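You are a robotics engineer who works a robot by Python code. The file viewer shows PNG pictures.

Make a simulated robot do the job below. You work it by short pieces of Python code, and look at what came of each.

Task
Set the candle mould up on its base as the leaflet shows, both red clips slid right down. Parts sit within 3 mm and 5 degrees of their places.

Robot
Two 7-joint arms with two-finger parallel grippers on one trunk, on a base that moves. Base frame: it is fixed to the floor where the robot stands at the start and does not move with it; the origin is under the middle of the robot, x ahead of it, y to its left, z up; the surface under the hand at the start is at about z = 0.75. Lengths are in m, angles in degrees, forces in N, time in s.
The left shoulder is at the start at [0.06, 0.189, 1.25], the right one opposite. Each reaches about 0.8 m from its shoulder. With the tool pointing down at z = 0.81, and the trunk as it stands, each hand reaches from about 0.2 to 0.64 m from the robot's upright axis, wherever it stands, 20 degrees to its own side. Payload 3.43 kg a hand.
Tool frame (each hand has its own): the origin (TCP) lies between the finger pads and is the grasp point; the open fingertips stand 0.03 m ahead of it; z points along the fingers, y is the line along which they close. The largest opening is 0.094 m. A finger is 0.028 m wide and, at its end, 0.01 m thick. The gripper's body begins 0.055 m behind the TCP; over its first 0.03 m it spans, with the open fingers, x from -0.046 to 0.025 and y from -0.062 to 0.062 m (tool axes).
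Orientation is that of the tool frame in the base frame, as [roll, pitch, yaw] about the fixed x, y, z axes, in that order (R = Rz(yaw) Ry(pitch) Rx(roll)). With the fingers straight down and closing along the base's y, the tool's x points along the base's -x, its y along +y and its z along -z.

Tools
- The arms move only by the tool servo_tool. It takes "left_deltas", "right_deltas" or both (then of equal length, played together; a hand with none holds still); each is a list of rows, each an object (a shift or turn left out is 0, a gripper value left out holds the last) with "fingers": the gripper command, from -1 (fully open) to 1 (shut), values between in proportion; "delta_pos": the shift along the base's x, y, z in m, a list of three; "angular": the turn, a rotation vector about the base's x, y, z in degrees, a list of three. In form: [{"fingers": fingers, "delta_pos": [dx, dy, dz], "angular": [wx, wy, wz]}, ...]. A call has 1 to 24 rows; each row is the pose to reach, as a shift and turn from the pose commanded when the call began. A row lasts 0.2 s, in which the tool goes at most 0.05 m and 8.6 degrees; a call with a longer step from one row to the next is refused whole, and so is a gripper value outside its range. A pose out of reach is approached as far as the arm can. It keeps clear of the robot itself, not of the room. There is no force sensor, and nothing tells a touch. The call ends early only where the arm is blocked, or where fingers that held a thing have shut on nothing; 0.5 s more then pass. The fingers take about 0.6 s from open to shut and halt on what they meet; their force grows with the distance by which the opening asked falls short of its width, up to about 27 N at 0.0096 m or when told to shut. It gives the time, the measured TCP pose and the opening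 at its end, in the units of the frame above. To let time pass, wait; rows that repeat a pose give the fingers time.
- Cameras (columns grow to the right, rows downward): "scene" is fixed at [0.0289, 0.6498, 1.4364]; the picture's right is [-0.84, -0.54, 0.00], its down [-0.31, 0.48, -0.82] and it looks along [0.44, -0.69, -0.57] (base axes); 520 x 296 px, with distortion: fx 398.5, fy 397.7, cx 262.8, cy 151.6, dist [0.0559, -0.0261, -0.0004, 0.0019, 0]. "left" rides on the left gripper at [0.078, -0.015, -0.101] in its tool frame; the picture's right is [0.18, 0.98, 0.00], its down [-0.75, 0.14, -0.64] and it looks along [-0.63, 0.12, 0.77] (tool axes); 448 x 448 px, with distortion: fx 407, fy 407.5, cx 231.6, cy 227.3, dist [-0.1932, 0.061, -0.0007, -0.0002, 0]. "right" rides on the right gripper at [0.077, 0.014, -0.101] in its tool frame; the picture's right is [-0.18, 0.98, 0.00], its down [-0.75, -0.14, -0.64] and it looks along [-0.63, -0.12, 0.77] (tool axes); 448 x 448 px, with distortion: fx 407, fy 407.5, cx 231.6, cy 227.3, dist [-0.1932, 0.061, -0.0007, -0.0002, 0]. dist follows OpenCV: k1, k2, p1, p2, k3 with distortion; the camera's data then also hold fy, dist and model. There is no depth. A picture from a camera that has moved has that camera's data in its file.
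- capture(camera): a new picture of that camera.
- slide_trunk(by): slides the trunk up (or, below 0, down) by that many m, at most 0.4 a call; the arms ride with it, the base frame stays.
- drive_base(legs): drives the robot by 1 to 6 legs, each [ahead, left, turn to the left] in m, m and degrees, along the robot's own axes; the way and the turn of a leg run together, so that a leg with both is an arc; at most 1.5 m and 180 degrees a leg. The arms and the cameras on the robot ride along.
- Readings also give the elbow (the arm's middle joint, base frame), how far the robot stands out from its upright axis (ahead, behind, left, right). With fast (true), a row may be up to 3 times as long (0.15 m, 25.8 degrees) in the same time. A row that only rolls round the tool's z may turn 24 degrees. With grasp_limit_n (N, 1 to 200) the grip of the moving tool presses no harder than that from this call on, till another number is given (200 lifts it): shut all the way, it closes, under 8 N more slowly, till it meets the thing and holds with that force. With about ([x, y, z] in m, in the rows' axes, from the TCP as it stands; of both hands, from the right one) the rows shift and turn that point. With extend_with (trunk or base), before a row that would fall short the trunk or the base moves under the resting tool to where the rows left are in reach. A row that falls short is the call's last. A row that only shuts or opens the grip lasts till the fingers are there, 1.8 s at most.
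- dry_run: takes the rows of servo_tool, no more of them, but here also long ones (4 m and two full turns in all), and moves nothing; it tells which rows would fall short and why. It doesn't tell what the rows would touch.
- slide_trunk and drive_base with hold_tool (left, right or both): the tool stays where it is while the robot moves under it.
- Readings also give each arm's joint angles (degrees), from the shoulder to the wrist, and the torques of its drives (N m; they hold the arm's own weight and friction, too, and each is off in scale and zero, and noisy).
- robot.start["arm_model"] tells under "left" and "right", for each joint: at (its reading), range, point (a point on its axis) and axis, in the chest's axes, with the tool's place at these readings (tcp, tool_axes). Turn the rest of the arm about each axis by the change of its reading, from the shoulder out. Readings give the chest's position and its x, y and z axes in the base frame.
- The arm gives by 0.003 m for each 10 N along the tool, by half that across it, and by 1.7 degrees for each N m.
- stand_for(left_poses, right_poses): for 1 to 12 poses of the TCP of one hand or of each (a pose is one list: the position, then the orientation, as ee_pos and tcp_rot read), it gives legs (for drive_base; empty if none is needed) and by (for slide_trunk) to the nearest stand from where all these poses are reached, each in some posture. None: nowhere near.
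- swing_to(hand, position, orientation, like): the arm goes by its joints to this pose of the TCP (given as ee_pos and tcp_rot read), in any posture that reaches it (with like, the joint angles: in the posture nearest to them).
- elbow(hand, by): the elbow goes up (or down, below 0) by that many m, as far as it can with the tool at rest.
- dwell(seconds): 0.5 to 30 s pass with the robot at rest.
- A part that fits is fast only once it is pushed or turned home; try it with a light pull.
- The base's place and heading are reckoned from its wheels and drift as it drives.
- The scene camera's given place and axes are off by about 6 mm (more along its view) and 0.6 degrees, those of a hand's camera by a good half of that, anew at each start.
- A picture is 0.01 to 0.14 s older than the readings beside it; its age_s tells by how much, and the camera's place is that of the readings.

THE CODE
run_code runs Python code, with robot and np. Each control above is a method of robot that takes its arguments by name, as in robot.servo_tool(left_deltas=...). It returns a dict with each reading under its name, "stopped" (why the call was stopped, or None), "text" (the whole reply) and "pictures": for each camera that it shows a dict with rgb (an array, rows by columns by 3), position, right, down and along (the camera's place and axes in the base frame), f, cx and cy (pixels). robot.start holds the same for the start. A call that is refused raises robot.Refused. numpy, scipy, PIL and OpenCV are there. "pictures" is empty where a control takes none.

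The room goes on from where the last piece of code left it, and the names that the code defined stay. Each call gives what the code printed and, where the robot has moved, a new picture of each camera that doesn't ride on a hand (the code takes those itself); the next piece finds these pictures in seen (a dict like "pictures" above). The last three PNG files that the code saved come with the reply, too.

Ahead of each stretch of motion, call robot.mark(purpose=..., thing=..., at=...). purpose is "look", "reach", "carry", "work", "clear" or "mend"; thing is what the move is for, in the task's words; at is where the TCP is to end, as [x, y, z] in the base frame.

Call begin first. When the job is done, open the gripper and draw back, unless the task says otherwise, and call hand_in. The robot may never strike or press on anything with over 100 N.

Request:
begin()

```text
The code runs in /workdir/runs/start0.
time: 0.0
left_ee_pos: [0.3449, 0.4024, 1.0922]
left_tcp_rot: [179.9, 0.1, 179.9]
left_gripper_width: 0.0942
left_joint angles: [35.7, 20.3, 20.0, 105.6, -0.5, 34.4, -35.3]
left_joint torques: [0.35, -11.41, -8.33, -4.37, -0.06, 0.08, -0.03]
left_elbow: [0.2117, 0.2957, 1.4958]
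right_ee_pos: [0.3408, -0.2307, 1.0797]
right_tcp_rot: [179.9, 0.1, -179.9]
right_gripper_width: 0.0943
right_joint angles: [8.3, 14.5, 19.5, 123.2, -0.2, 23.2, -8.2]
right_joint torques: [-0.06, -8.22, -8.46, -2.31, -0.02, 0.1, -0.02]
right_elbow: [0.2125, -0.2095, 1.5195]
trunk travel left (down, up): [-0.822, 0.168]
robot x, y, heading: [0.0036, 0.0, 0.2]
stands out: [0.4, 0.232, 0.464, 0.293]
chest position: [-0.0104, -0.0002, 1.2502]
chest axes: [[1.0, 0.0, 0.0086], [0.0, 1.0, -0.0005], [-0.0086, 0.0005, 1.0]]
at 0 s; pictures: scene
```

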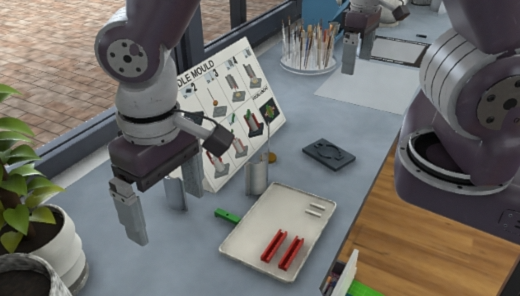

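```python
from PIL import Image
import cv2
print(robot.start.keys())
print(robot.start['arm_model'])
def save(p,name,s=2):
    im=Image.fromarray(p['rgb']); im=im.resize((im.width*s,im.height*s),Image.LANCZOS); im.save(name)
P={}
for c in ['scene','left','right']:
    r=robot.capture(camera=c)
    P[c]=r['pictures'][c]
    print({k:v for k,v in P[c].items() if k!='rgb'})
    save(P[c],c+'.png',3 if c=='scene' else 2)
```

```text
dict_keys(['stopped', 'text', 'time', 'left_ee_pos', 'left_tcp_rot', 'left_gripper_width', 'left_joint angles', 'left_joint torques', 'left_elbow', 'right_ee_pos', 'right_tcp_rot', 'right_gripper_width', 'right_joint angles', 'right_joint torques', 'right_elbow', 'trunk travel left (down, up)', 'robot x, y, heading', 'stands out', 'chest position', 'chest axes', 'pictures', 'arm_model'])
{'left': {'at': [35.67, 20.31, 19.97, 105.61, -0.49, 34.45, -35.26], 'range': [[-129.0, 129.0], [-18.0, 155.0], [-26.0, 95.0], [2.0, 147.0], [-164.0, 164.0], [-115.0, 55.0], [-172.0, 172.0]], 'point': [[0.0699, 0.1883, -0.1016], [0.0708, 0.1882, -0.0016], [0.1168, 0.2203, 0.1469], [0.2225, 0.2955, 0.2448], [0.2848, 0.3406, 0.192], [0.3673, 0.4008, 0.039], [0.3662, 0.4009, -0.0309]], 'axis': [[0.0086, -0.0005, 1.0], [-0.5831, 0.8124, 0.0054], [-0.5831, 0.8124, 0.0054], [-0.5831, 0.8124, 0.0054], [-0.4483, -0.3274, 0.8318], [-0.5773, 0.8164, 0.0101], [0.0163, -0.0009, 0.9999]], 'slides': [False, False, False, False, False, False, False], 'tcp': [0.364, 0.401, -0.1659], 'tool_axes': [[-0.9999, -0.0002, 0.0163], [-0.0002, 1.0, 0.0009], [-0.0163, 0.0009, -0.9999]]}, 'right': {'at': [8.32, 14.47, 19.48, 123.24, -0.18, 23.23, -8.16], 'range': [[-129.0, 129.0], [-18.0, 155.0], [-26.0, 95.0], [2.0, 147.0], [-164.0, 164.0], [-115.0, 55.0], [-172.0, 172.0]], 'point': [[0.0699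, -0.1894, -0.1017], [0.0708, -0.1894, -0.0017], [0.1114, -0.1952, 0.1516], [0.2285, -0.2123, 0.2629], [0.2928, -0.2217, 0.196], [0.3618, -0.232, 0.0259], [0.3607, -0.2319, -0.0441]], 'axis': [[-0.0086, 0.0005, -1.0], [0.1446, 0.9895, -0.0008], [0.1446, 0.9895, -0.0008], [0.1446, 0.9895, -0.0008], [0.3755, -0.0556, -0.9252], [0.1418, 0.9899, -0.002], [-0.0162, 0.0003, -0.9999]], 'slides': [False, False, False, False, False, False, False], 'tcp': [0.3585, -0.2319, -0.1791], 'tool_axes': [[-0.9999, -0.0002, 0.0162], [-0.0001, 1.0, 0.0003], [-0.0162, 0.0003, -0.9999]]}}
{'position': array([0.0289, 0.6498, 1.4364]), 'right': array([-0.84  , -0.5425,  0.    ]), 'down': array([-0.3116,  0.4824, -0.8187]), 'along': array([ 0.4442, -0.6877, -0.5743]), 'f': 398.5, 'cx': 262.8, 'cy': 151.6, 'fy': 397.7, 'dist': array([ 0.0559, -0.0261, -0.0004,  0.0019,  0.    ]), 'model': 'radial', 'age_s': 0.079}
{'position': array([0.2687, 0.3877, 1.1937]), 'right': array([-0.1835,  0.983 , -0.0013]), 'down': array([0.7534, 0.1415, 0.6421]), 'along': array([ 0.6314,  0.1168, -0.7667]), 'f': 407.0, 'cx': 231.6, 'cy': 227.3, 'fy': 407.5, 'dist': array([-0.1932,  0.061 , -0.0007, -0.0002,  0.    ]), 'model': 'radial', 'age_s': 0.08}
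{'position': array([ 0.2623, -0.2167,  1.1814]), 'right': array([1.846e-01, 9.828e-01, 3.000e-04]), 'down': array([ 0.7539, -0.1417,  0.6416]), 'along': array([ 0.6305, -0.1182, -0.7671]), 'f': 407.0, 'cx': 231.6, 'cy': 227.3, 'fy': 407.5, 'dist': array([-0.1932,  0.061 , -0.0007, -0.0002,  0.    ]), 'model': 'radial', 'age_s': 0.105}
at 0 s; pictures: scene.png, left.png, right.png
```

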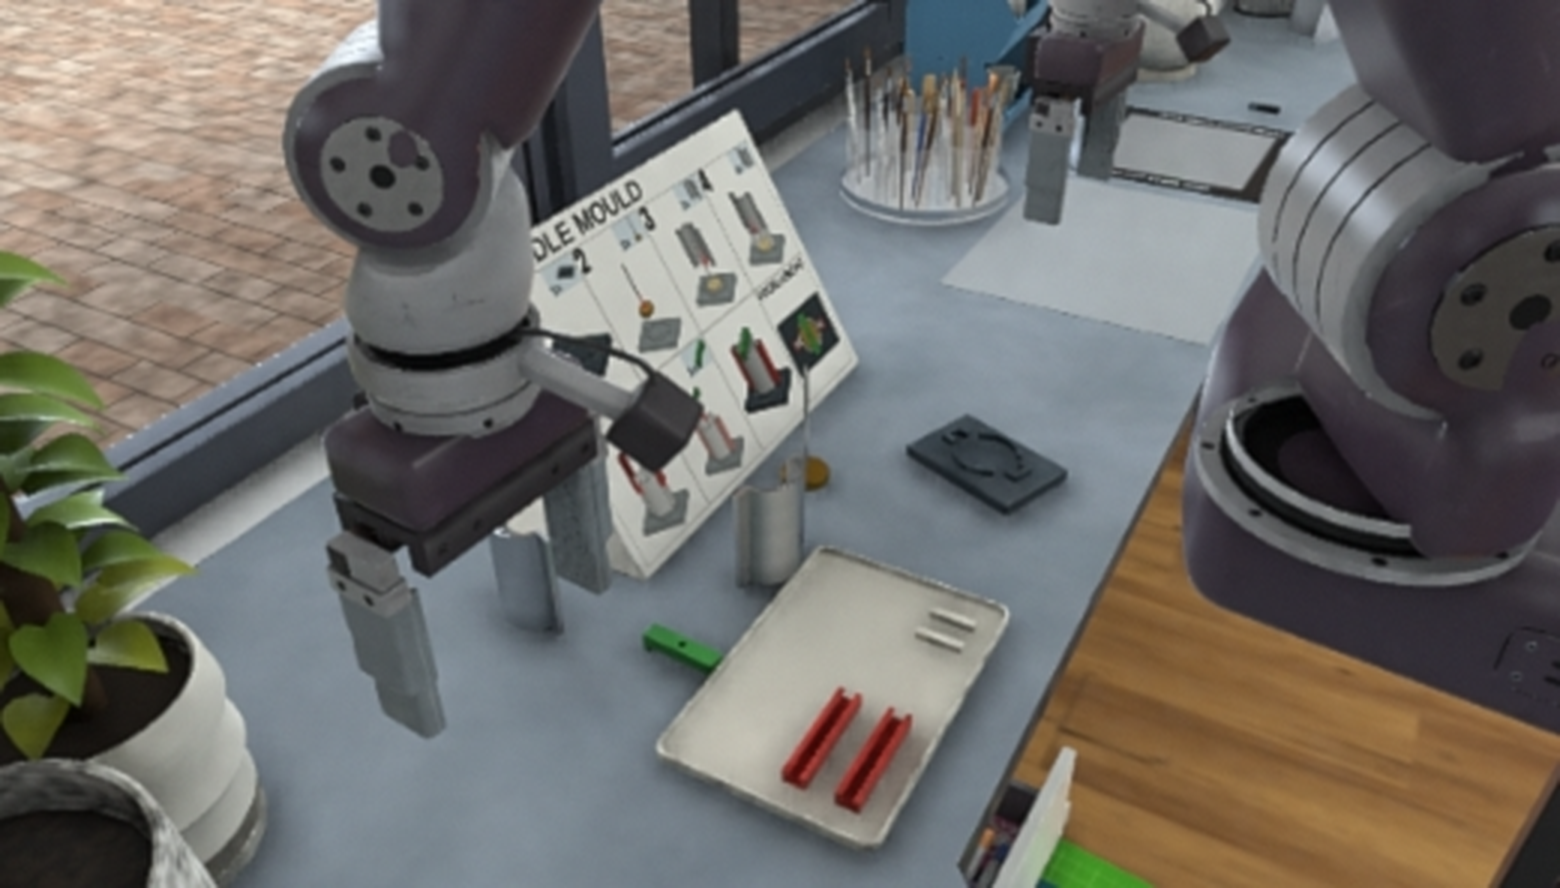

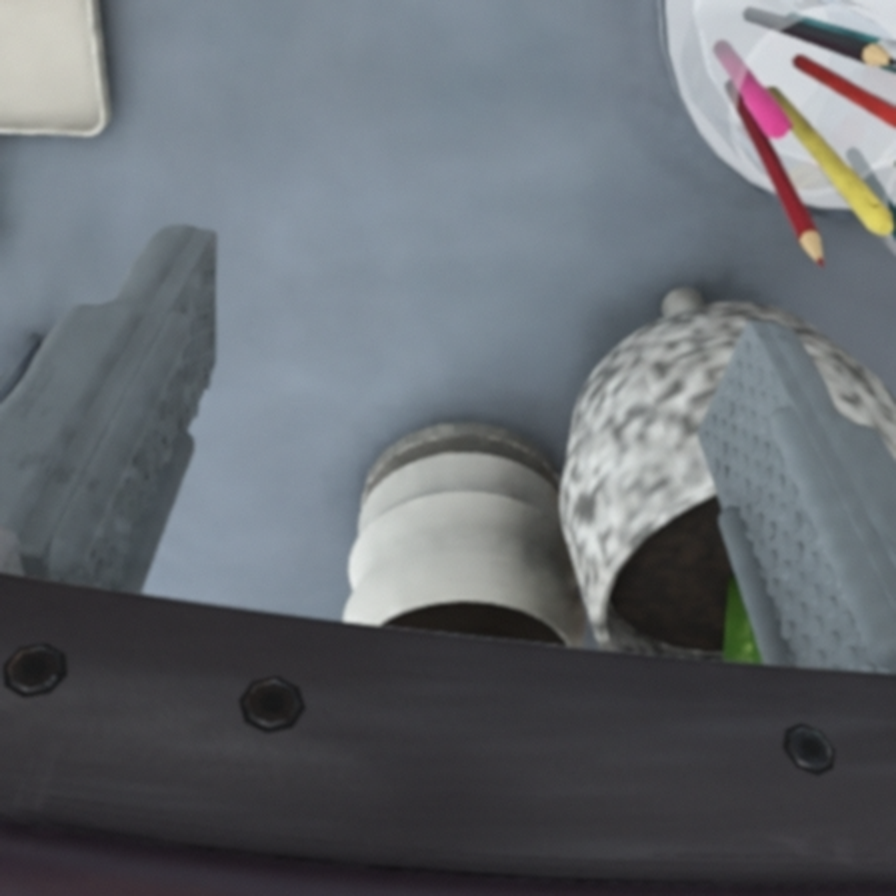

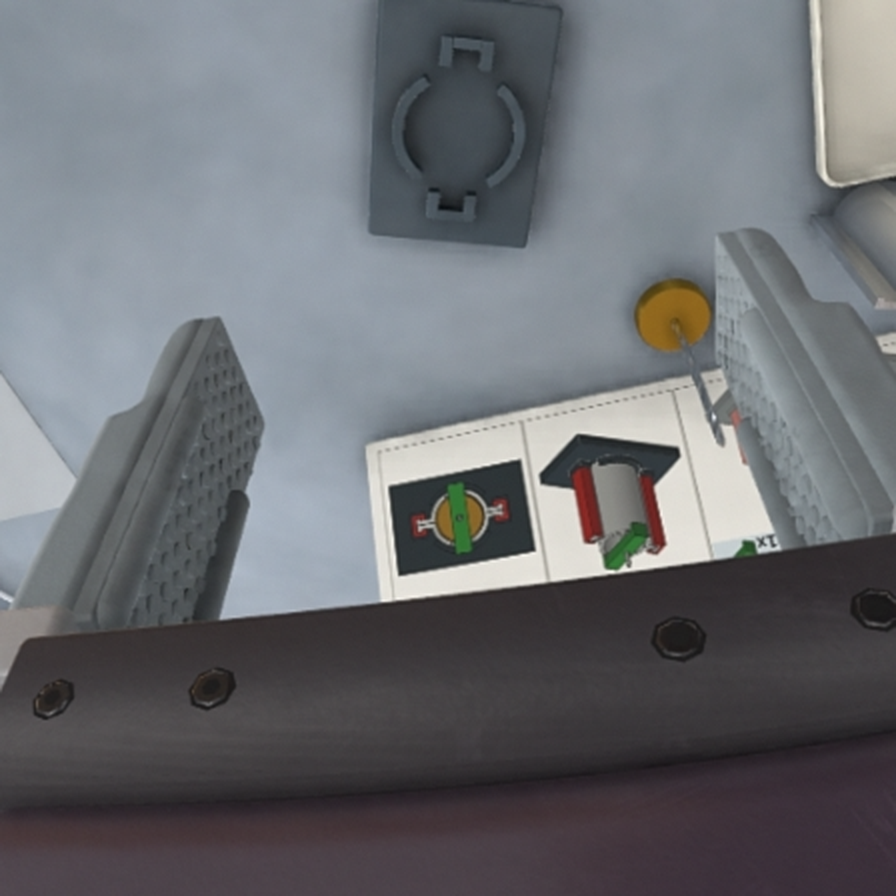

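```python
from scipy.spatial.transform import Rotation as Rot
def K(p): return np.array([[p['f'],0,p['cx']],[0,p['fy'],p['cy']],[0,0,1.]])
def Rc(p): return np.array([p['right'],p['down'],p['along']],float)
def ray(p,u,v):
    q=cv2.undistortPointsIter(np.array([[[u,v]]],float),K(p),np.array(p['dist'],float),None,None,(3,100,1e-9))[0,0]
    d=Rc(p).T@np.array([q[0],q[1],1.]); return np.array(p['position'],float),d/np.linalg.norm(d)
def onz(p,u,v,z):
    o,d=ray(p,u,v); return o+d*(z-o[2])/d[2]
def proj(p,X):
    X=np.atleast_2d(np.array(X,float)); c=(X-p['position'])@Rc(p).T
    return cv2.projectPoints(c,np.zeros(3),np.zeros(3),K(p),np.array(p['dist'],float))[0][:,0]
def tri(*obs):
    A=np.zeros((3,3));b=np.zeros(3);rs=[]
    for p,u,v in obs:
        o,d=ray(p,u,v);M=np.eye(3)-np.outer(d,d);A+=M;b+=M@o;rs.append((o,M))
    X=np.linalg.solve(A,b);return X,[float(np.linalg.norm(M@(X-o))) for o,M in rs]
np.set_printoptions(precision=4,suppress=True,linewidth=150)
S0=P['scene'];R0=P['right'];L0=P['left']
def s3(u,v): return ((u+.5)/3-.5,(v+.5)/3-.5)
def s2(u,v): return ((u+.5)/2-.5,(v+.5)/2-.5)
print('base corners',tri((S0,*s3(907,452)),(R0,*s2(527,245))),tri((S0,*s3(968,415)),(R0,*s2(369,233))),tri((S0,*s3(1007,504)),(R0,*s2(562,7))))
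print('disc',tri((S0,*s3(811,470)),(R0,*s2(674,319))))
print('wick tip',tri((S0,*s3(804,366)),(R0,*s2(721,442))))
print('leaflet corner',tri((S0,*s3(858,366)),(R0,*s2(367,445))))
for n,u,v in [('half A',772,580),('half B',535,625),('green',685,655),('clip1',822,745),('clip2',875,765),('pin',950,622),('leaf',645,578),('tray1',660,750),('tray2',875,848),('tray3',1008,612),('tray4',820,550)]:
    print(n,onz(S0,*s3(u,v),0.75))
def crop(p,box,name,s=6,rot=False):
    im=Image.fromarray(p['rgb']).crop(box); im=im.resize((im.width*s,im.height*s),Image.BICUBIC)
    if rot: im=im.rotate(180)
    im.save(name)
crop(S0,(160,25,300,200),'a.png',6)
crop(R0,(170,170,410,320),'b.png',5,True)
crop(R0,(170,0,300,130),'c.png',7)
```

```text
base corners (array([ 0.4563, -0.2187,  0.7689]), [0.0033902184481959174, 0.0033902184481959963]) (array([ 0.4308, -0.3007,  0.7757]), [0.0029133874485035593, 0.002913387448503384]) (array([ 0.3355, -0.1849,  0.7754]), [0.0025714510295206387, 0.0025714510295205325])
disc (array([ 0.517 , -0.1401,  0.7709]), [0.0028562002113536543, 0.002856200211353786])
wick tip (array([ 0.5229, -0.1394,  0.8825]), [7.395580456589983e-05, 7.395580456594939e-05])
leaflet corner (array([ 0.5818, -0.342 ,  0.7643]), [0.002327729868200091, 0.0023277298681999284])
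half A [ 0.4702 -0.0055  0.75  ]
half B [0.6043 0.1483 0.75  ]
green [0.4785 0.1091 0.75  ]
clip1 [0.3366 0.129  0.75  ]
clip2 [0.2945 0.1241 0.75  ]
pin [ 0.3166 -0.0418  0.75  ]
leaf [0.5647 0.0523 0.75  ]
tray1 [0.4346 0.198  0.75  ]
tray2 [0.2594 0.1863 0.75  ]
tray3 [ 0.2814 -0.0793  0.75  ]
tray4 [ 0.4566 -0.063   0.75  ]
at 0 s; pictures: a.png, b.png, c.png
```

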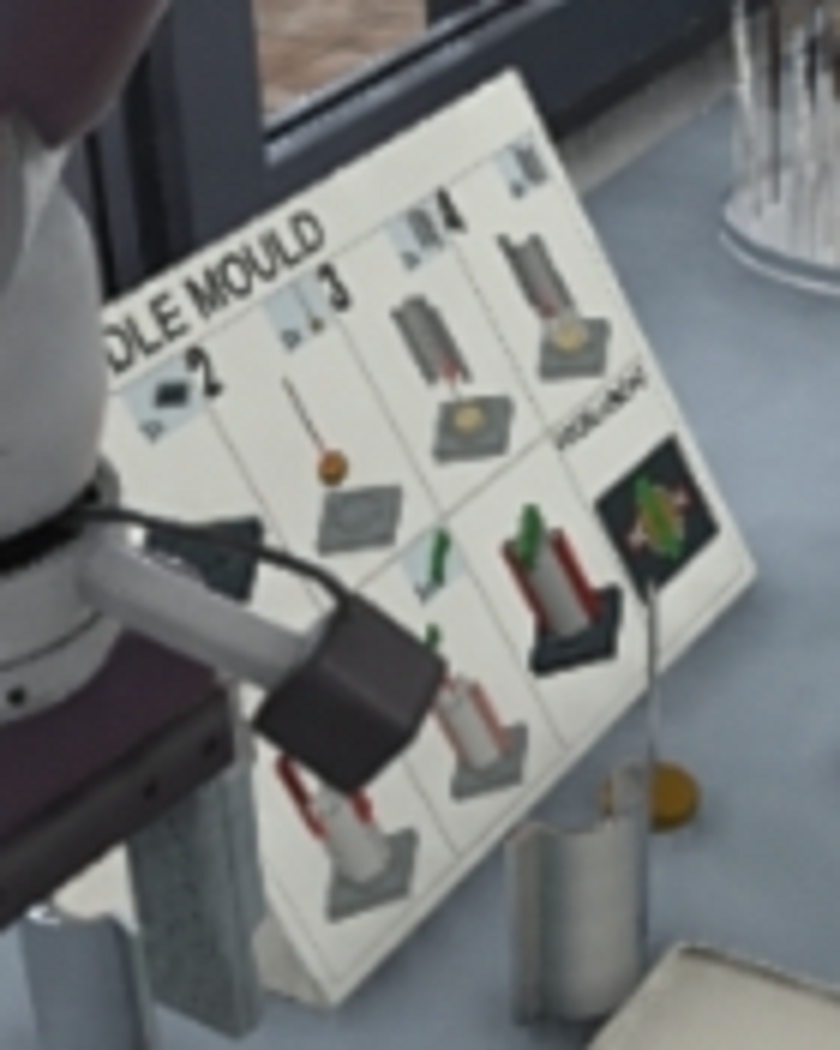

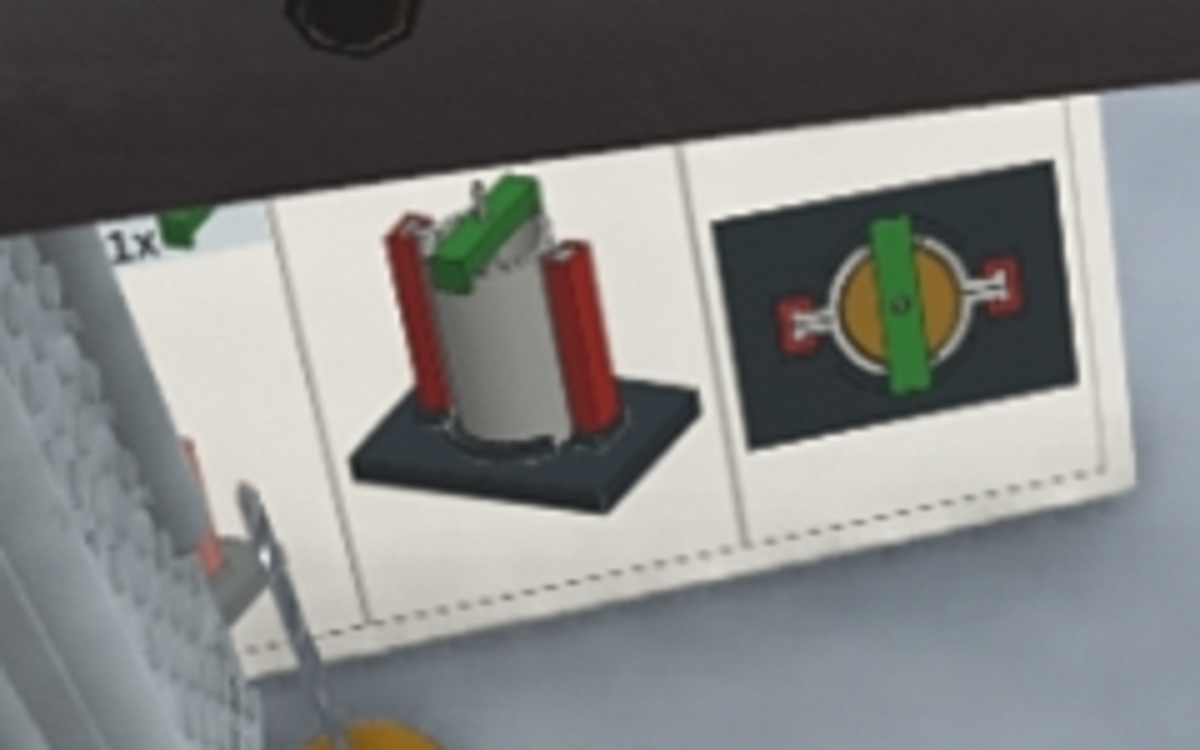

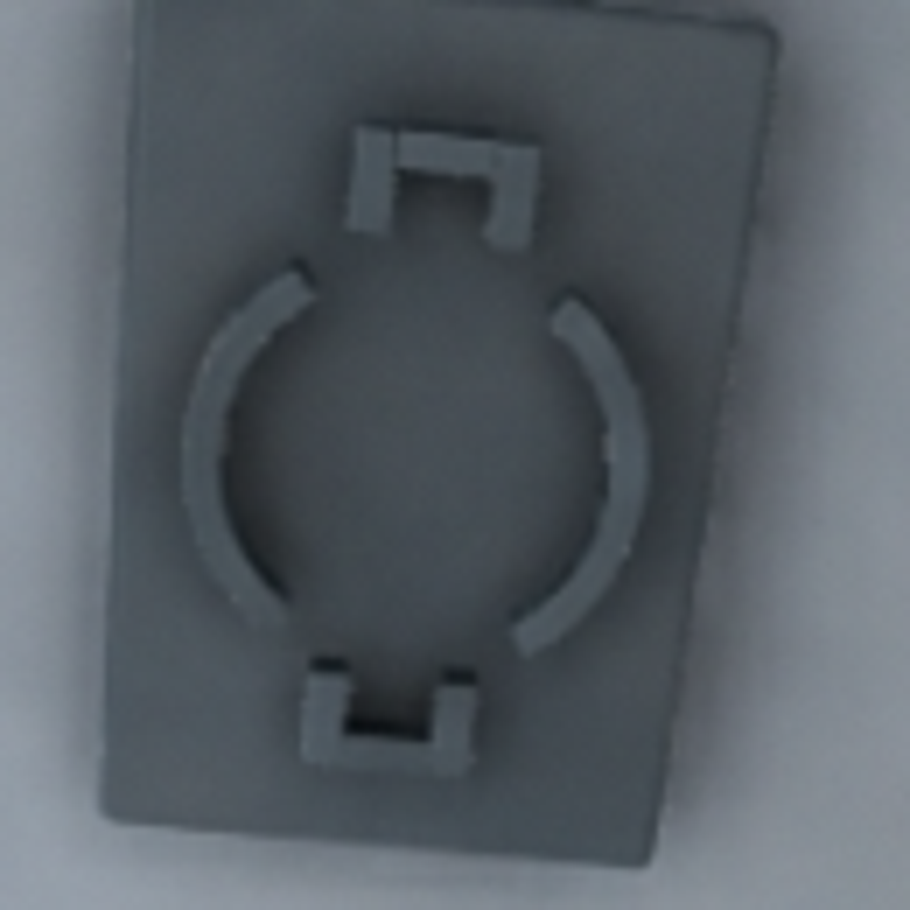

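```python
from scipy.spatial.transform import Slerp
from scipy.ndimage import gaussian_filter1d
def Rof(e): return Rot.from_euler('xyz',e,degrees=True)
def Rz(a): return Rot.from_euler('z',a,degrees=True)
def Ry(a): return Rot.from_euler('y',a,degrees=True)
def Rx(a): return Rot.from_euler('x',a,degrees=True)
DOWN=Rof([180,0,180])
last=robot.start
cmd={h:[np.array(last[h+'_ee_pos'],float),Rof(last[h+'_tcp_rot']),-1.0] for h in ['left','right']}
def fw(w): return float(np.clip(1-2*w/0.0943,-1,1))
def dense(h,wps,blend=0.03):
    # wps: list of (pos,R or None,fingers or None)
    ps=[cmd[h][0]];Rs=[cmd[h][1]];fs=[cmd[h][2]]
    for w in wps:
        w=list(w)+[None]*(3-len(w))
        ps.append(ps[-1] if w[0] is None else np.array(w[0],float));Rs.append(Rs[-1] if w[1] is None else w[1]);fs.append(fs[-1] if w[2] is None else w[2])
    L=[max(np.linalg.norm(ps[i+1]-ps[i]),np.degrees((Rs[i+1]*Rs[i].inv()).magnitude())*0.05/8.6,1e-5) for i in range(len(wps))]
    s=np.r_[0,np.cumsum(L)];N=600;t=np.linspace(0,s[-1],N)
    pp=np.stack([np.interp(t,s,np.array(ps)[:,k]) for k in range(3)],1)
    if len(wps)>1 and blend>0:
        sg=blend/2/(s[-1]/N);pad=min(N-1,int(4*sg)+1)
        e=np.r_[2*pp[0]-pp[pad:0:-1],pp,2*pp[-1]-pp[-2:-pad-2:-1]]
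        pp=gaussian_filter1d(e,sg,axis=0,mode='nearest')[pad:pad+N];pp[0]=ps[0];pp[-1]=ps[-1]
    return s[-1],t,pp,Slerp(s,Rot.concatenate(Rs)),np.interp(t,s,fs)
def plan(paths,v=0.04,n=None,blend=0.03):
    D={h:dense(h,w,blend) for h,w in paths.items()}
    Lm=max(d[0] for d in D.values())
    if n is None: n=int(min(24,max(2,np.ceil(Lm/v)+2)))
    w=np.minimum(1,np.minimum(np.arange(1,n+1),np.arange(n,0,-1))/3.);u=np.cumsum(w)/w.sum();u[-1]=1
    out={};end={}
    for h,(Lh,t,pp,sl,ff) in D.items():
        rows=[]
        for a in u:
            x=min(a*Lh,Lh);p=np.array([np.interp(x,t,pp[:,k]) for k in range(3)]);R=sl(x);f=float(np.interp(x,t,ff))
            rows.append(dict(fingers=f,delta_pos=(p-cmd[h][0]).tolist(),angular=(R*cmd[h][1].inv()).as_rotvec(degrees=True).tolist()))
        out[h+'_deltas']=rows;end[h]=[p,R,f]
    return out,end
def show(r,hs=('left','right')):
    for h in hs: print(h,r[h+'_ee_pos'],r[h+'_tcp_rot'],'w',r[h+'_gripper_width'],'q',r[h+'_joint angles'],'tq',r[h+'_joint torques'])
    print('t',r['time'],'stopped',r['stopped'],'chest',r['chest position'])
def go(left=None,right=None,v=0.04,n=None,blend=0.03,dry=False,**kw):
    global last
    paths={h:w for h,w in (('left',left),('right',right)) if w is not None}
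    rows,end=plan(paths,v,n,blend)
    if dry:
        print(robot.dry_run(**rows)['text']);return
    r=robot.servo_tool(**rows,**kw);last=r
    for h in end:
        cmd[h]=end[h]
        if r['stopped']: cmd[h]=[np.array(r[h+'_ee_pos'],float),Rof(r[h+'_tcp_rot']),end[h][2]]
    show(r,list(end))
    if r['stopped']: print(r['text'])
    return r
IM={}
def snap(c,name,s=2,rot=False):
    r=robot.capture(camera=c);p=dict(r['pictures'][c]);p['cam']=c
    src=r if 'left_ee_pos' in r else last
    for h in ('left','right'):
        p[h+'_p']=np.array(src[h+'_ee_pos'],float);p[h+'_R']=Rof(src[h+'_tcp_rot']);p[h+'_w']=src[h+'_gripper_width']
    IM[name]=p
    if s: save(p,name+'.png',s)
    return p
for c,nm in (('scene','S0'),('left','L0'),('right','R0')): snap(c,nm,0)
lw=[([0.29,0.13,1.0],DOWN)]
rw=[([0.37,-0.14,1.07],Ry(-30)*DOWN)]
go(lw,rw,dry=True)
robot.mark(purpose='look',thing='leaflet and mould parts',at=[0.37,-0.14,1.07])
r=go(lw,rw)
print(r['text'])
snap('left','L1');snap('right','R1');snap('scene','S1',3)
```

```text
every row is in reach
left [0.2917, 0.1289, 0.9971] [179.9, 0.0, -180.0] w 0.0942 q [-13.7, 16.9, 36.7, 122.3, 2.1, 4.7, 11.7] tq [0.24, -9.61, -6.62, -1.64, -0.06, -0.02, -0.01]
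right [0.3705, -0.141, 1.0696] [-180.0, 30.0, 180.0] w 0.0943 q [-12.4, 9.2, 29.9, 132.8, 16.7, -21.7, -4.7] tq [0.23, -7.3, -7.86, -1.62, -0.08, -0.4, 0.02]
t 3.3 stopped None chest [-0.0101, -0.0003, 1.2492]
time: 3.3
left_ee_pos: [0.2917, 0.1289, 0.9971]
left_tcp_rot: [179.9, 0.0, -180.0]
left_gripper_width: 0.0942
left_joint angles: [-13.7, 16.9, 36.7, 122.3, 2.1, 4.7, 11.7]
left_joint torques: [0.24, -9.61, -6.62, -1.64, -0.06, -0.02, -0.01]
left_elbow: [0.2476, 0.1429, 1.4655]
right_ee_pos: [0.3705, -0.141, 1.0696]
right_tcp_rot: [-180.0, 30.0, 180.0]
right_gripper_width: 0.0943
right_joint angles: [-12.4, 9.2, 29.9, 132.8, 16.7, -21.7, -4.7]
right_joint torques: [0.23, -7.3, -7.86, -1.62, -0.08, -0.4, 0.02]
right_elbow: [0.2093, -0.1587, 1.5069]
left joints allow a turn about the tool's z of: [350.0, -320.0]
right joints allow a turn about the tool's z of: [200.0, -170.0]
trunk travel left (down, up): [-0.822, 0.168]
robot x, y, heading: [0.0036, 0.0, 0.2]
stands out: [0.398, 0.232, 0.268, 0.267]
chest position: [-0.0101, -0.0003, 1.2492]
chest axes: [[1.0, 0.0, 0.0086], [0.0, 1.0, 0.0], [-0.0086, 0.0, 1.0]]
at 3 s; pictures: scene, L1.png, R1.png, S1.png
```

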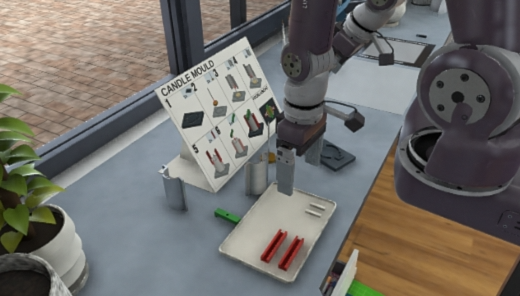

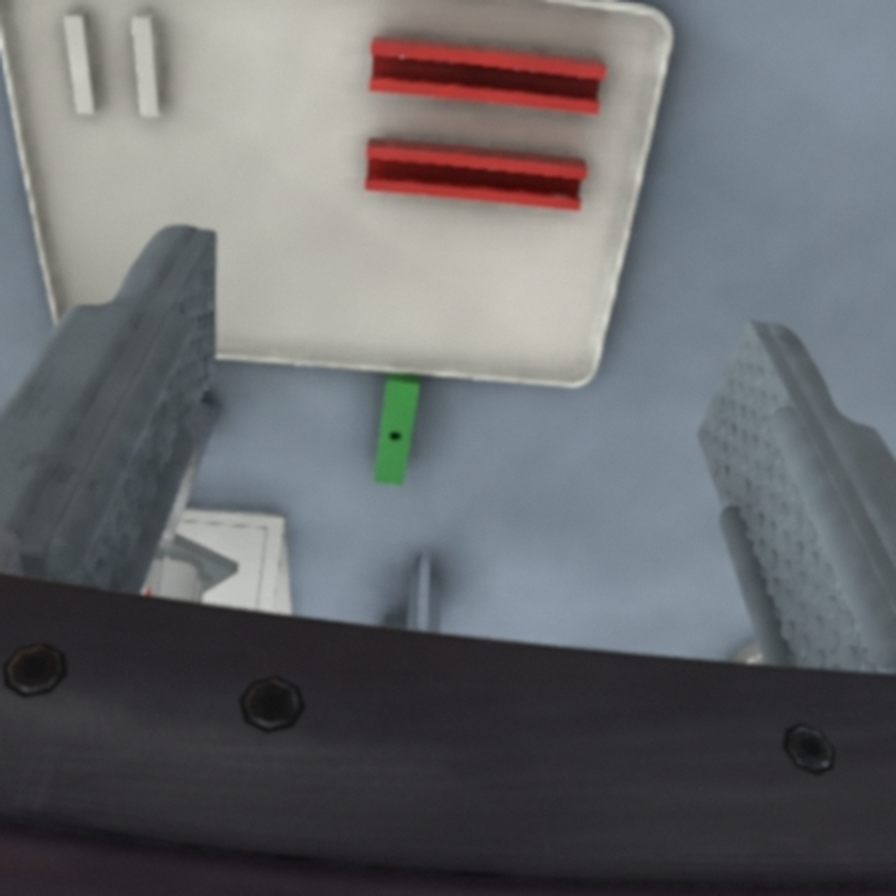

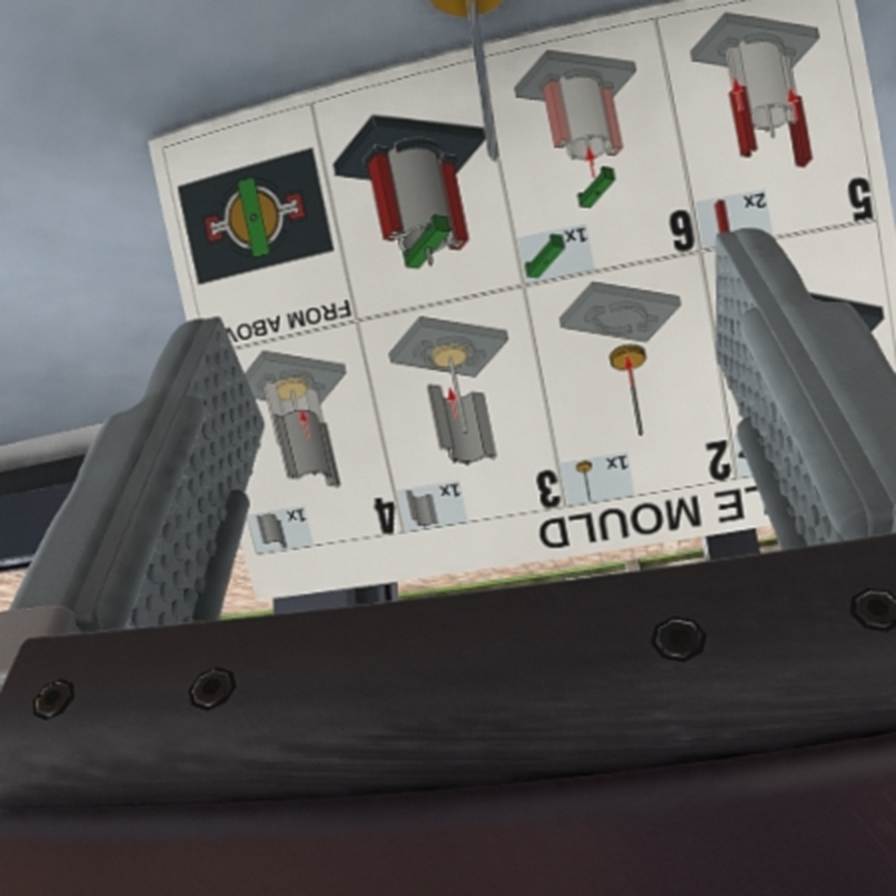

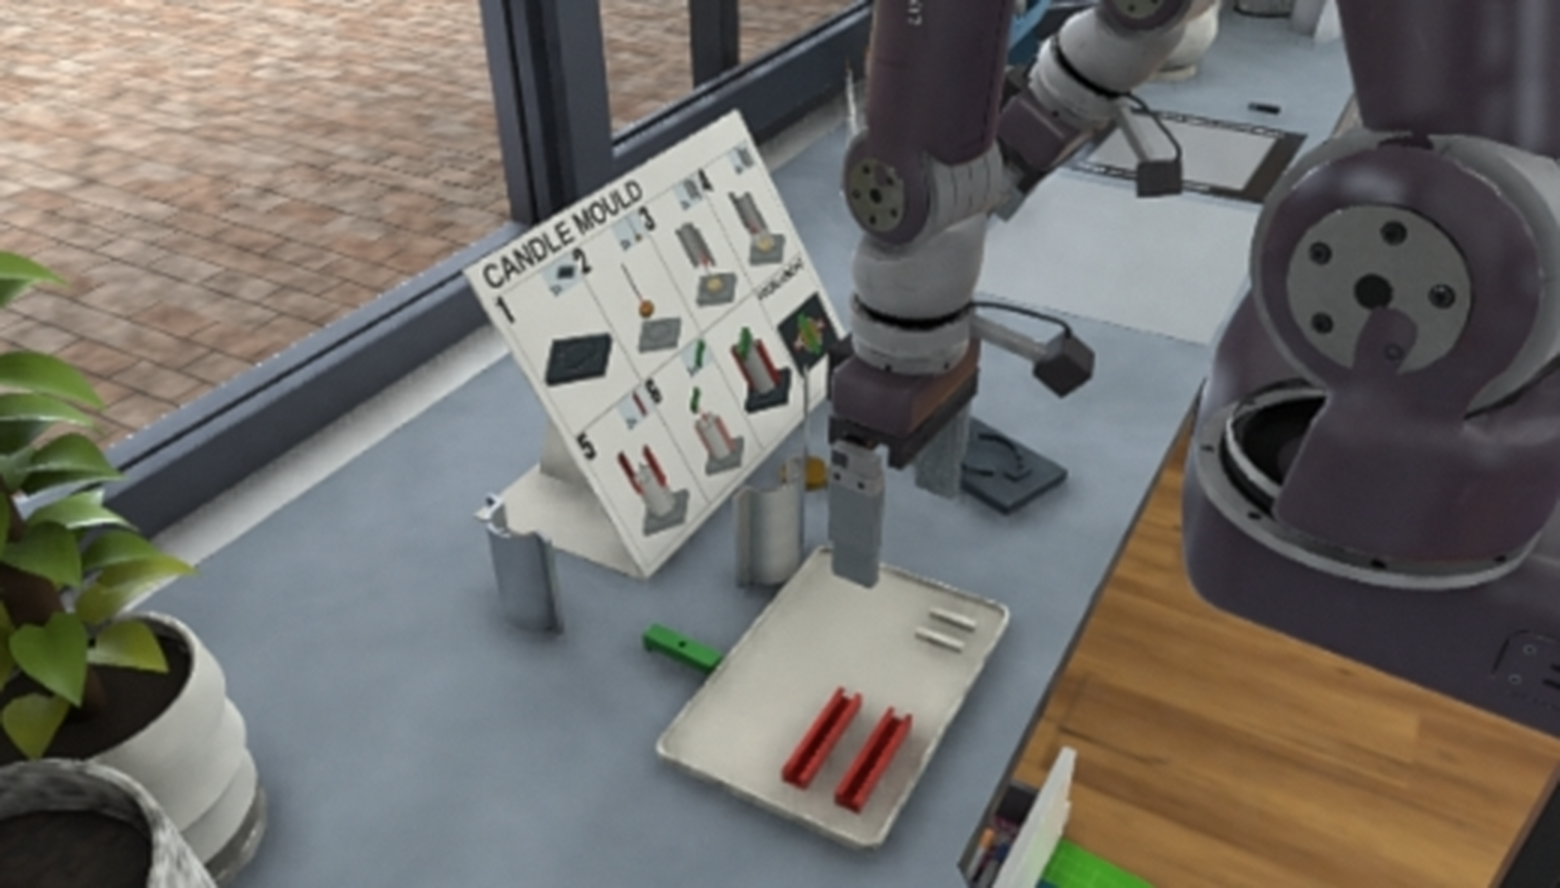

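```python
crop(IM['R1'],(240,0,440,140),'a.png',7,True)
crop(IM['R1'],(80,45,250,150),'b.png',8,True)
crop(IM['R1'],(115,130,350,285),'c.png',6,True)
a=robot.capture(camera='right');print(a.keys());print(np.abs(a['pictures']['right']['rgb'].astype(int)-IM['R1']['rgb']).mean())
```

```text
dict_keys(['stopped', 'text', 'taken', 'pictures'])
13.739310958758503
at 3 s; pictures: a.png, b.png, c.png
```

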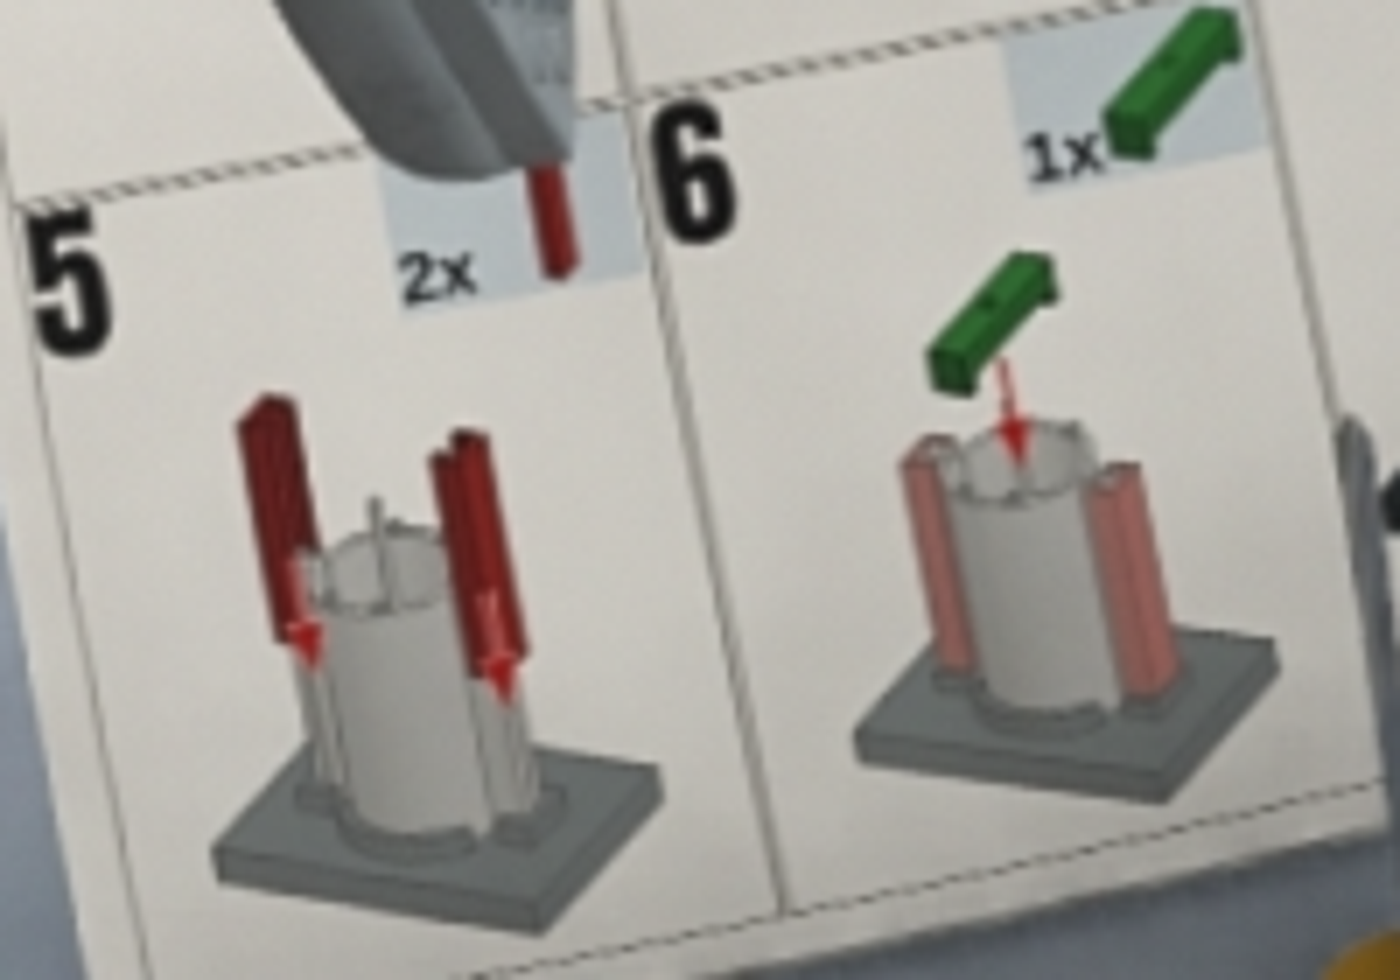

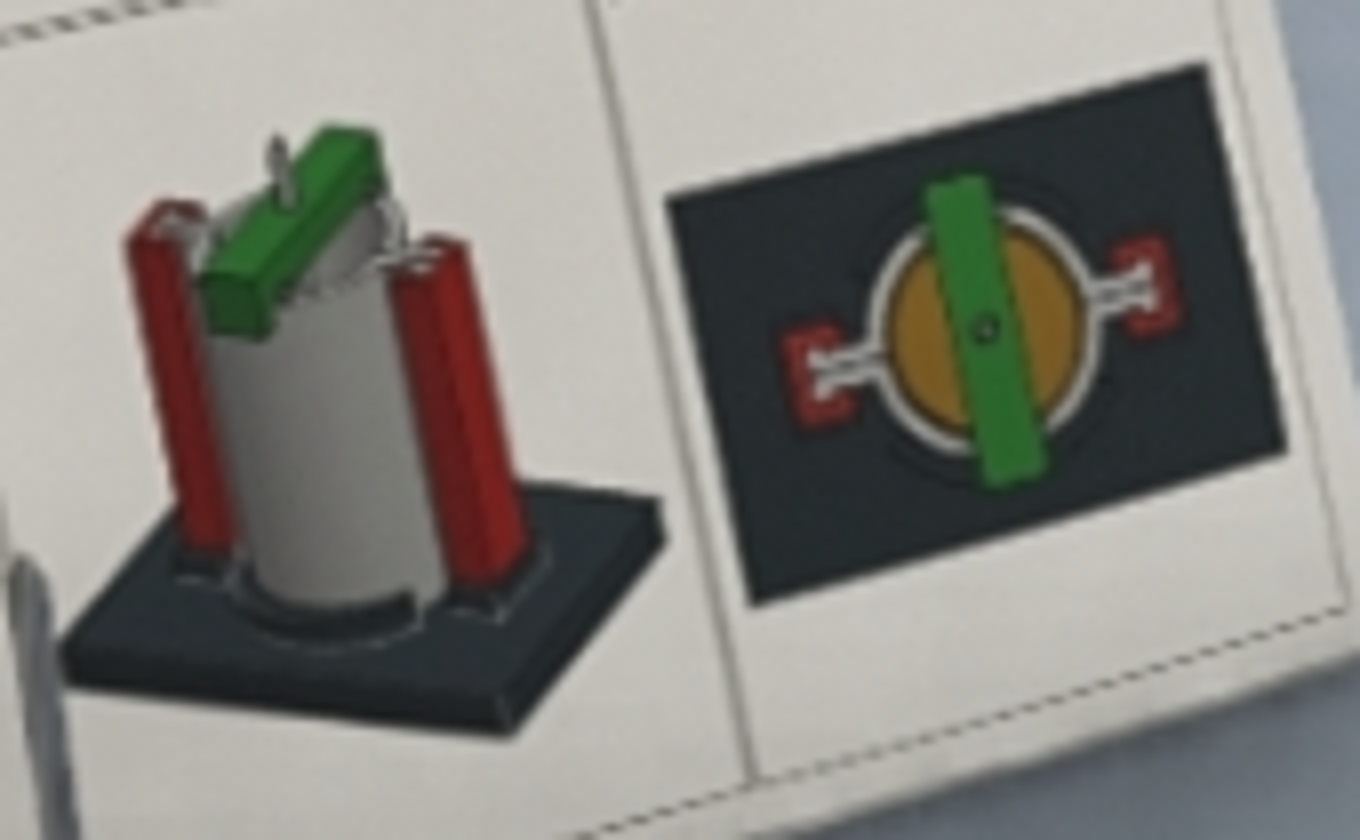

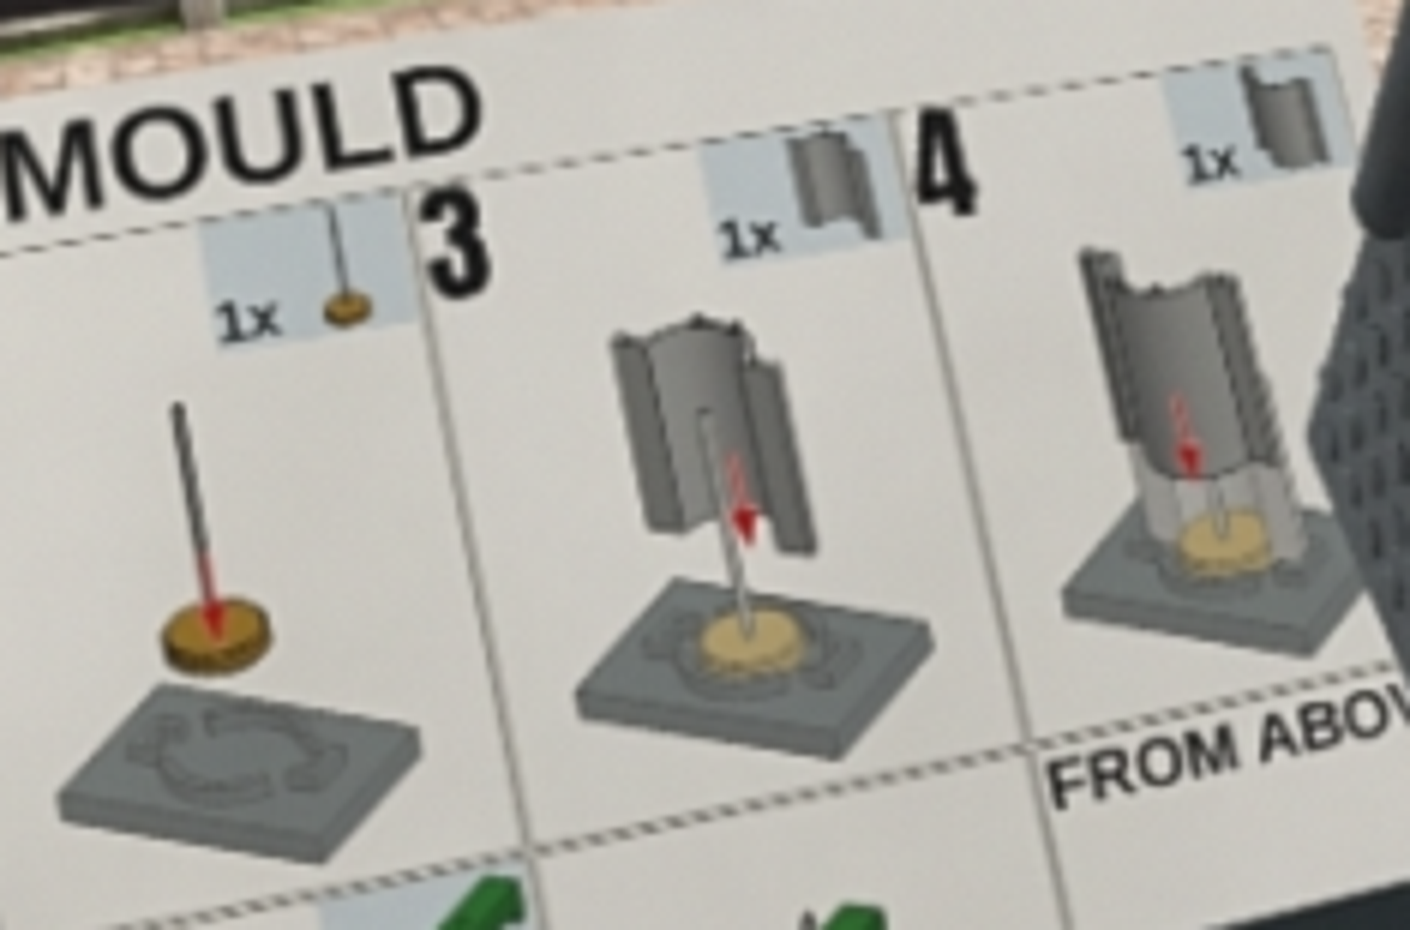

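```python
from PIL import ImageDraw
def snap(c,name,s=2,n=5):
    fr=[robot.capture(camera=c)['pictures'][c] for i in range(n)]
    p=dict(fr[-1]);p['cam']=c
    m=fr[-1]['rgb'].astype(float).mean((0,1))
    use=fr[1:] if n>1 else fr
    p['f32']=np.mean([f['rgb'].astype(float)*m/f['rgb'].astype(float).mean((0,1)) for f in use],0).astype(np.float32)
    p['rgb']=np.clip(p['f32']+.5,0,255).astype(np.uint8)
    p['diffs']=[float(np.abs(fr[i]['rgb'].astype(float)-fr[i+1]['rgb']).mean()) for i in range(n-1)]
    for h in ('left','right'):
        p[h+'_p']=np.array(last[h+'_ee_pos'],float);p[h+'_R']=Rof(last[h+'_tcp_rot']);p[h+'_w']=last[h+'_gripper_width']
    IM[name]=p
    if s: save(p,name+'.png',s)
    return p
def zoom(p,box,name,s=6,lines=(),pts=(),gain=None,grid=10):
    a=p['rgb'][box[1]:box[3],box[0]:box[2]].astype(float)
    if gain:
        lo,hi=np.percentile(a,[0.3,99.7]);a=np.clip((a-lo)/(hi-lo),0,1)**(1/gain)*255
    im=Image.fromarray(a.astype(np.uint8));im=im.resize((im.width*s,im.height*s),Image.BICUBIC);d=ImageDraw.Draw(im)
    T=lambda u,v:((u-box[0]+.5)*s,(v-box[1]+.5)*s)
    if grid:
        for u in range(-(-box[0]//grid)*grid,box[2],grid):
            x=T(u,0)[0];d.line([x,0,x,6],fill='yellow');d.text((x+2,6),str(u),fill='yellow')
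            for v in range(-(-box[1]//grid)*grid,box[3],grid):
                y=T(0,v)[1];d.ellipse([x-1,y-1,x+1,y+1],fill='yellow')
        for v in range(-(-box[1]//grid)*grid,box[3],grid):
            y=T(0,v)[1];d.line([0,y,6,y],fill='yellow');d.text((8,y-5),str(v),fill='yellow')
    for l in lines:
        col='cyan'
        if isinstance(l,tuple): l,col=l
        d.line([T(*q) for q in l],fill=col,width=1)
    for q in pts:
        x,y=T(*q);d.line([x-5,y,x+5,y],fill='magenta');d.line([x,y-5,x,y+5],fill='magenta')
    im.save(name);return im
print(snap('right','R1',0)['diffs'],snap('left','L1',0)['diffs'],snap('scene','S1',0)['diffs'])
for nm in ['R0','R1','L0','L1']:
    p=IM[nm];h=p['cam'];Rm=p[h+'_R'].as_matrix()
    print(nm,Rm.T@(p['position']-p[h+'_p']),(Rc(p)@Rm).ravel())
def toolpts(p,X):
    h=p['cam'];return p[h+'_p']+p[h+'_R'].apply(X)
def padlines(p):
    w=p[p['cam']+'_w']/2
    return [proj(p,toolpts(p,[[-.014,y,z] for z in np.linspace(-.03,.03,7)]+[[.014,y,z] for z in np.linspace(.03,-.03,7)])) for y in (-w,w)]
zoom(IM['R0'],(0,140,160,330),'a.png',6,padlines(IM['R0']),gain=1)
zoom(IM['R1'],(330,100,448,290),'b.png',6,padlines(IM['R1']),gain=1)
zoom(IM['S0'],(95,160,215,260),'c.png',10,[proj(IM['S0'],toolpts(IM['L0'],[[-.014,y,-.03],[-.014,y,.03],[.014,y,.03],[.014,y,-.03]])) for y in (-.0471,.0471)],gain=1)
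```

```text
[7.432010987988946, 3.3643973214285716, 14.402224170918368, 16.509881882440474] [5.670702460671769, 8.418614809204932, 0.8954995083971088, 8.14138565582483] [0.7982025294525295, 0.7981137387387387, 0.7994152806652807, 0.8010156791406792]
R0 [ 0.0783  0.0143 -0.1018] [-0.1863  0.9825  0.0017 -0.7548 -0.1419 -0.6405 -0.629  -0.1206  0.768 ]
R1 [ 0.0766  0.015  -0.1   ] [-0.1838  0.983   0.0011 -0.7541 -0.1403 -0.6415 -0.6305 -0.1187  0.7671]
L0 [ 0.076  -0.0147 -0.1017] [ 0.1852  0.9827  0.0027 -0.7543  0.1439 -0.6405 -0.6299  0.1166  0.768 ]
L1 [ 0.0781 -0.0129 -0.1004] [ 0.1863  0.9825  0.0012 -0.7544  0.1438 -0.6404 -0.6294  0.1185  0.768 ]
at 3 s; pictures: a.png, b.png, c.png
```

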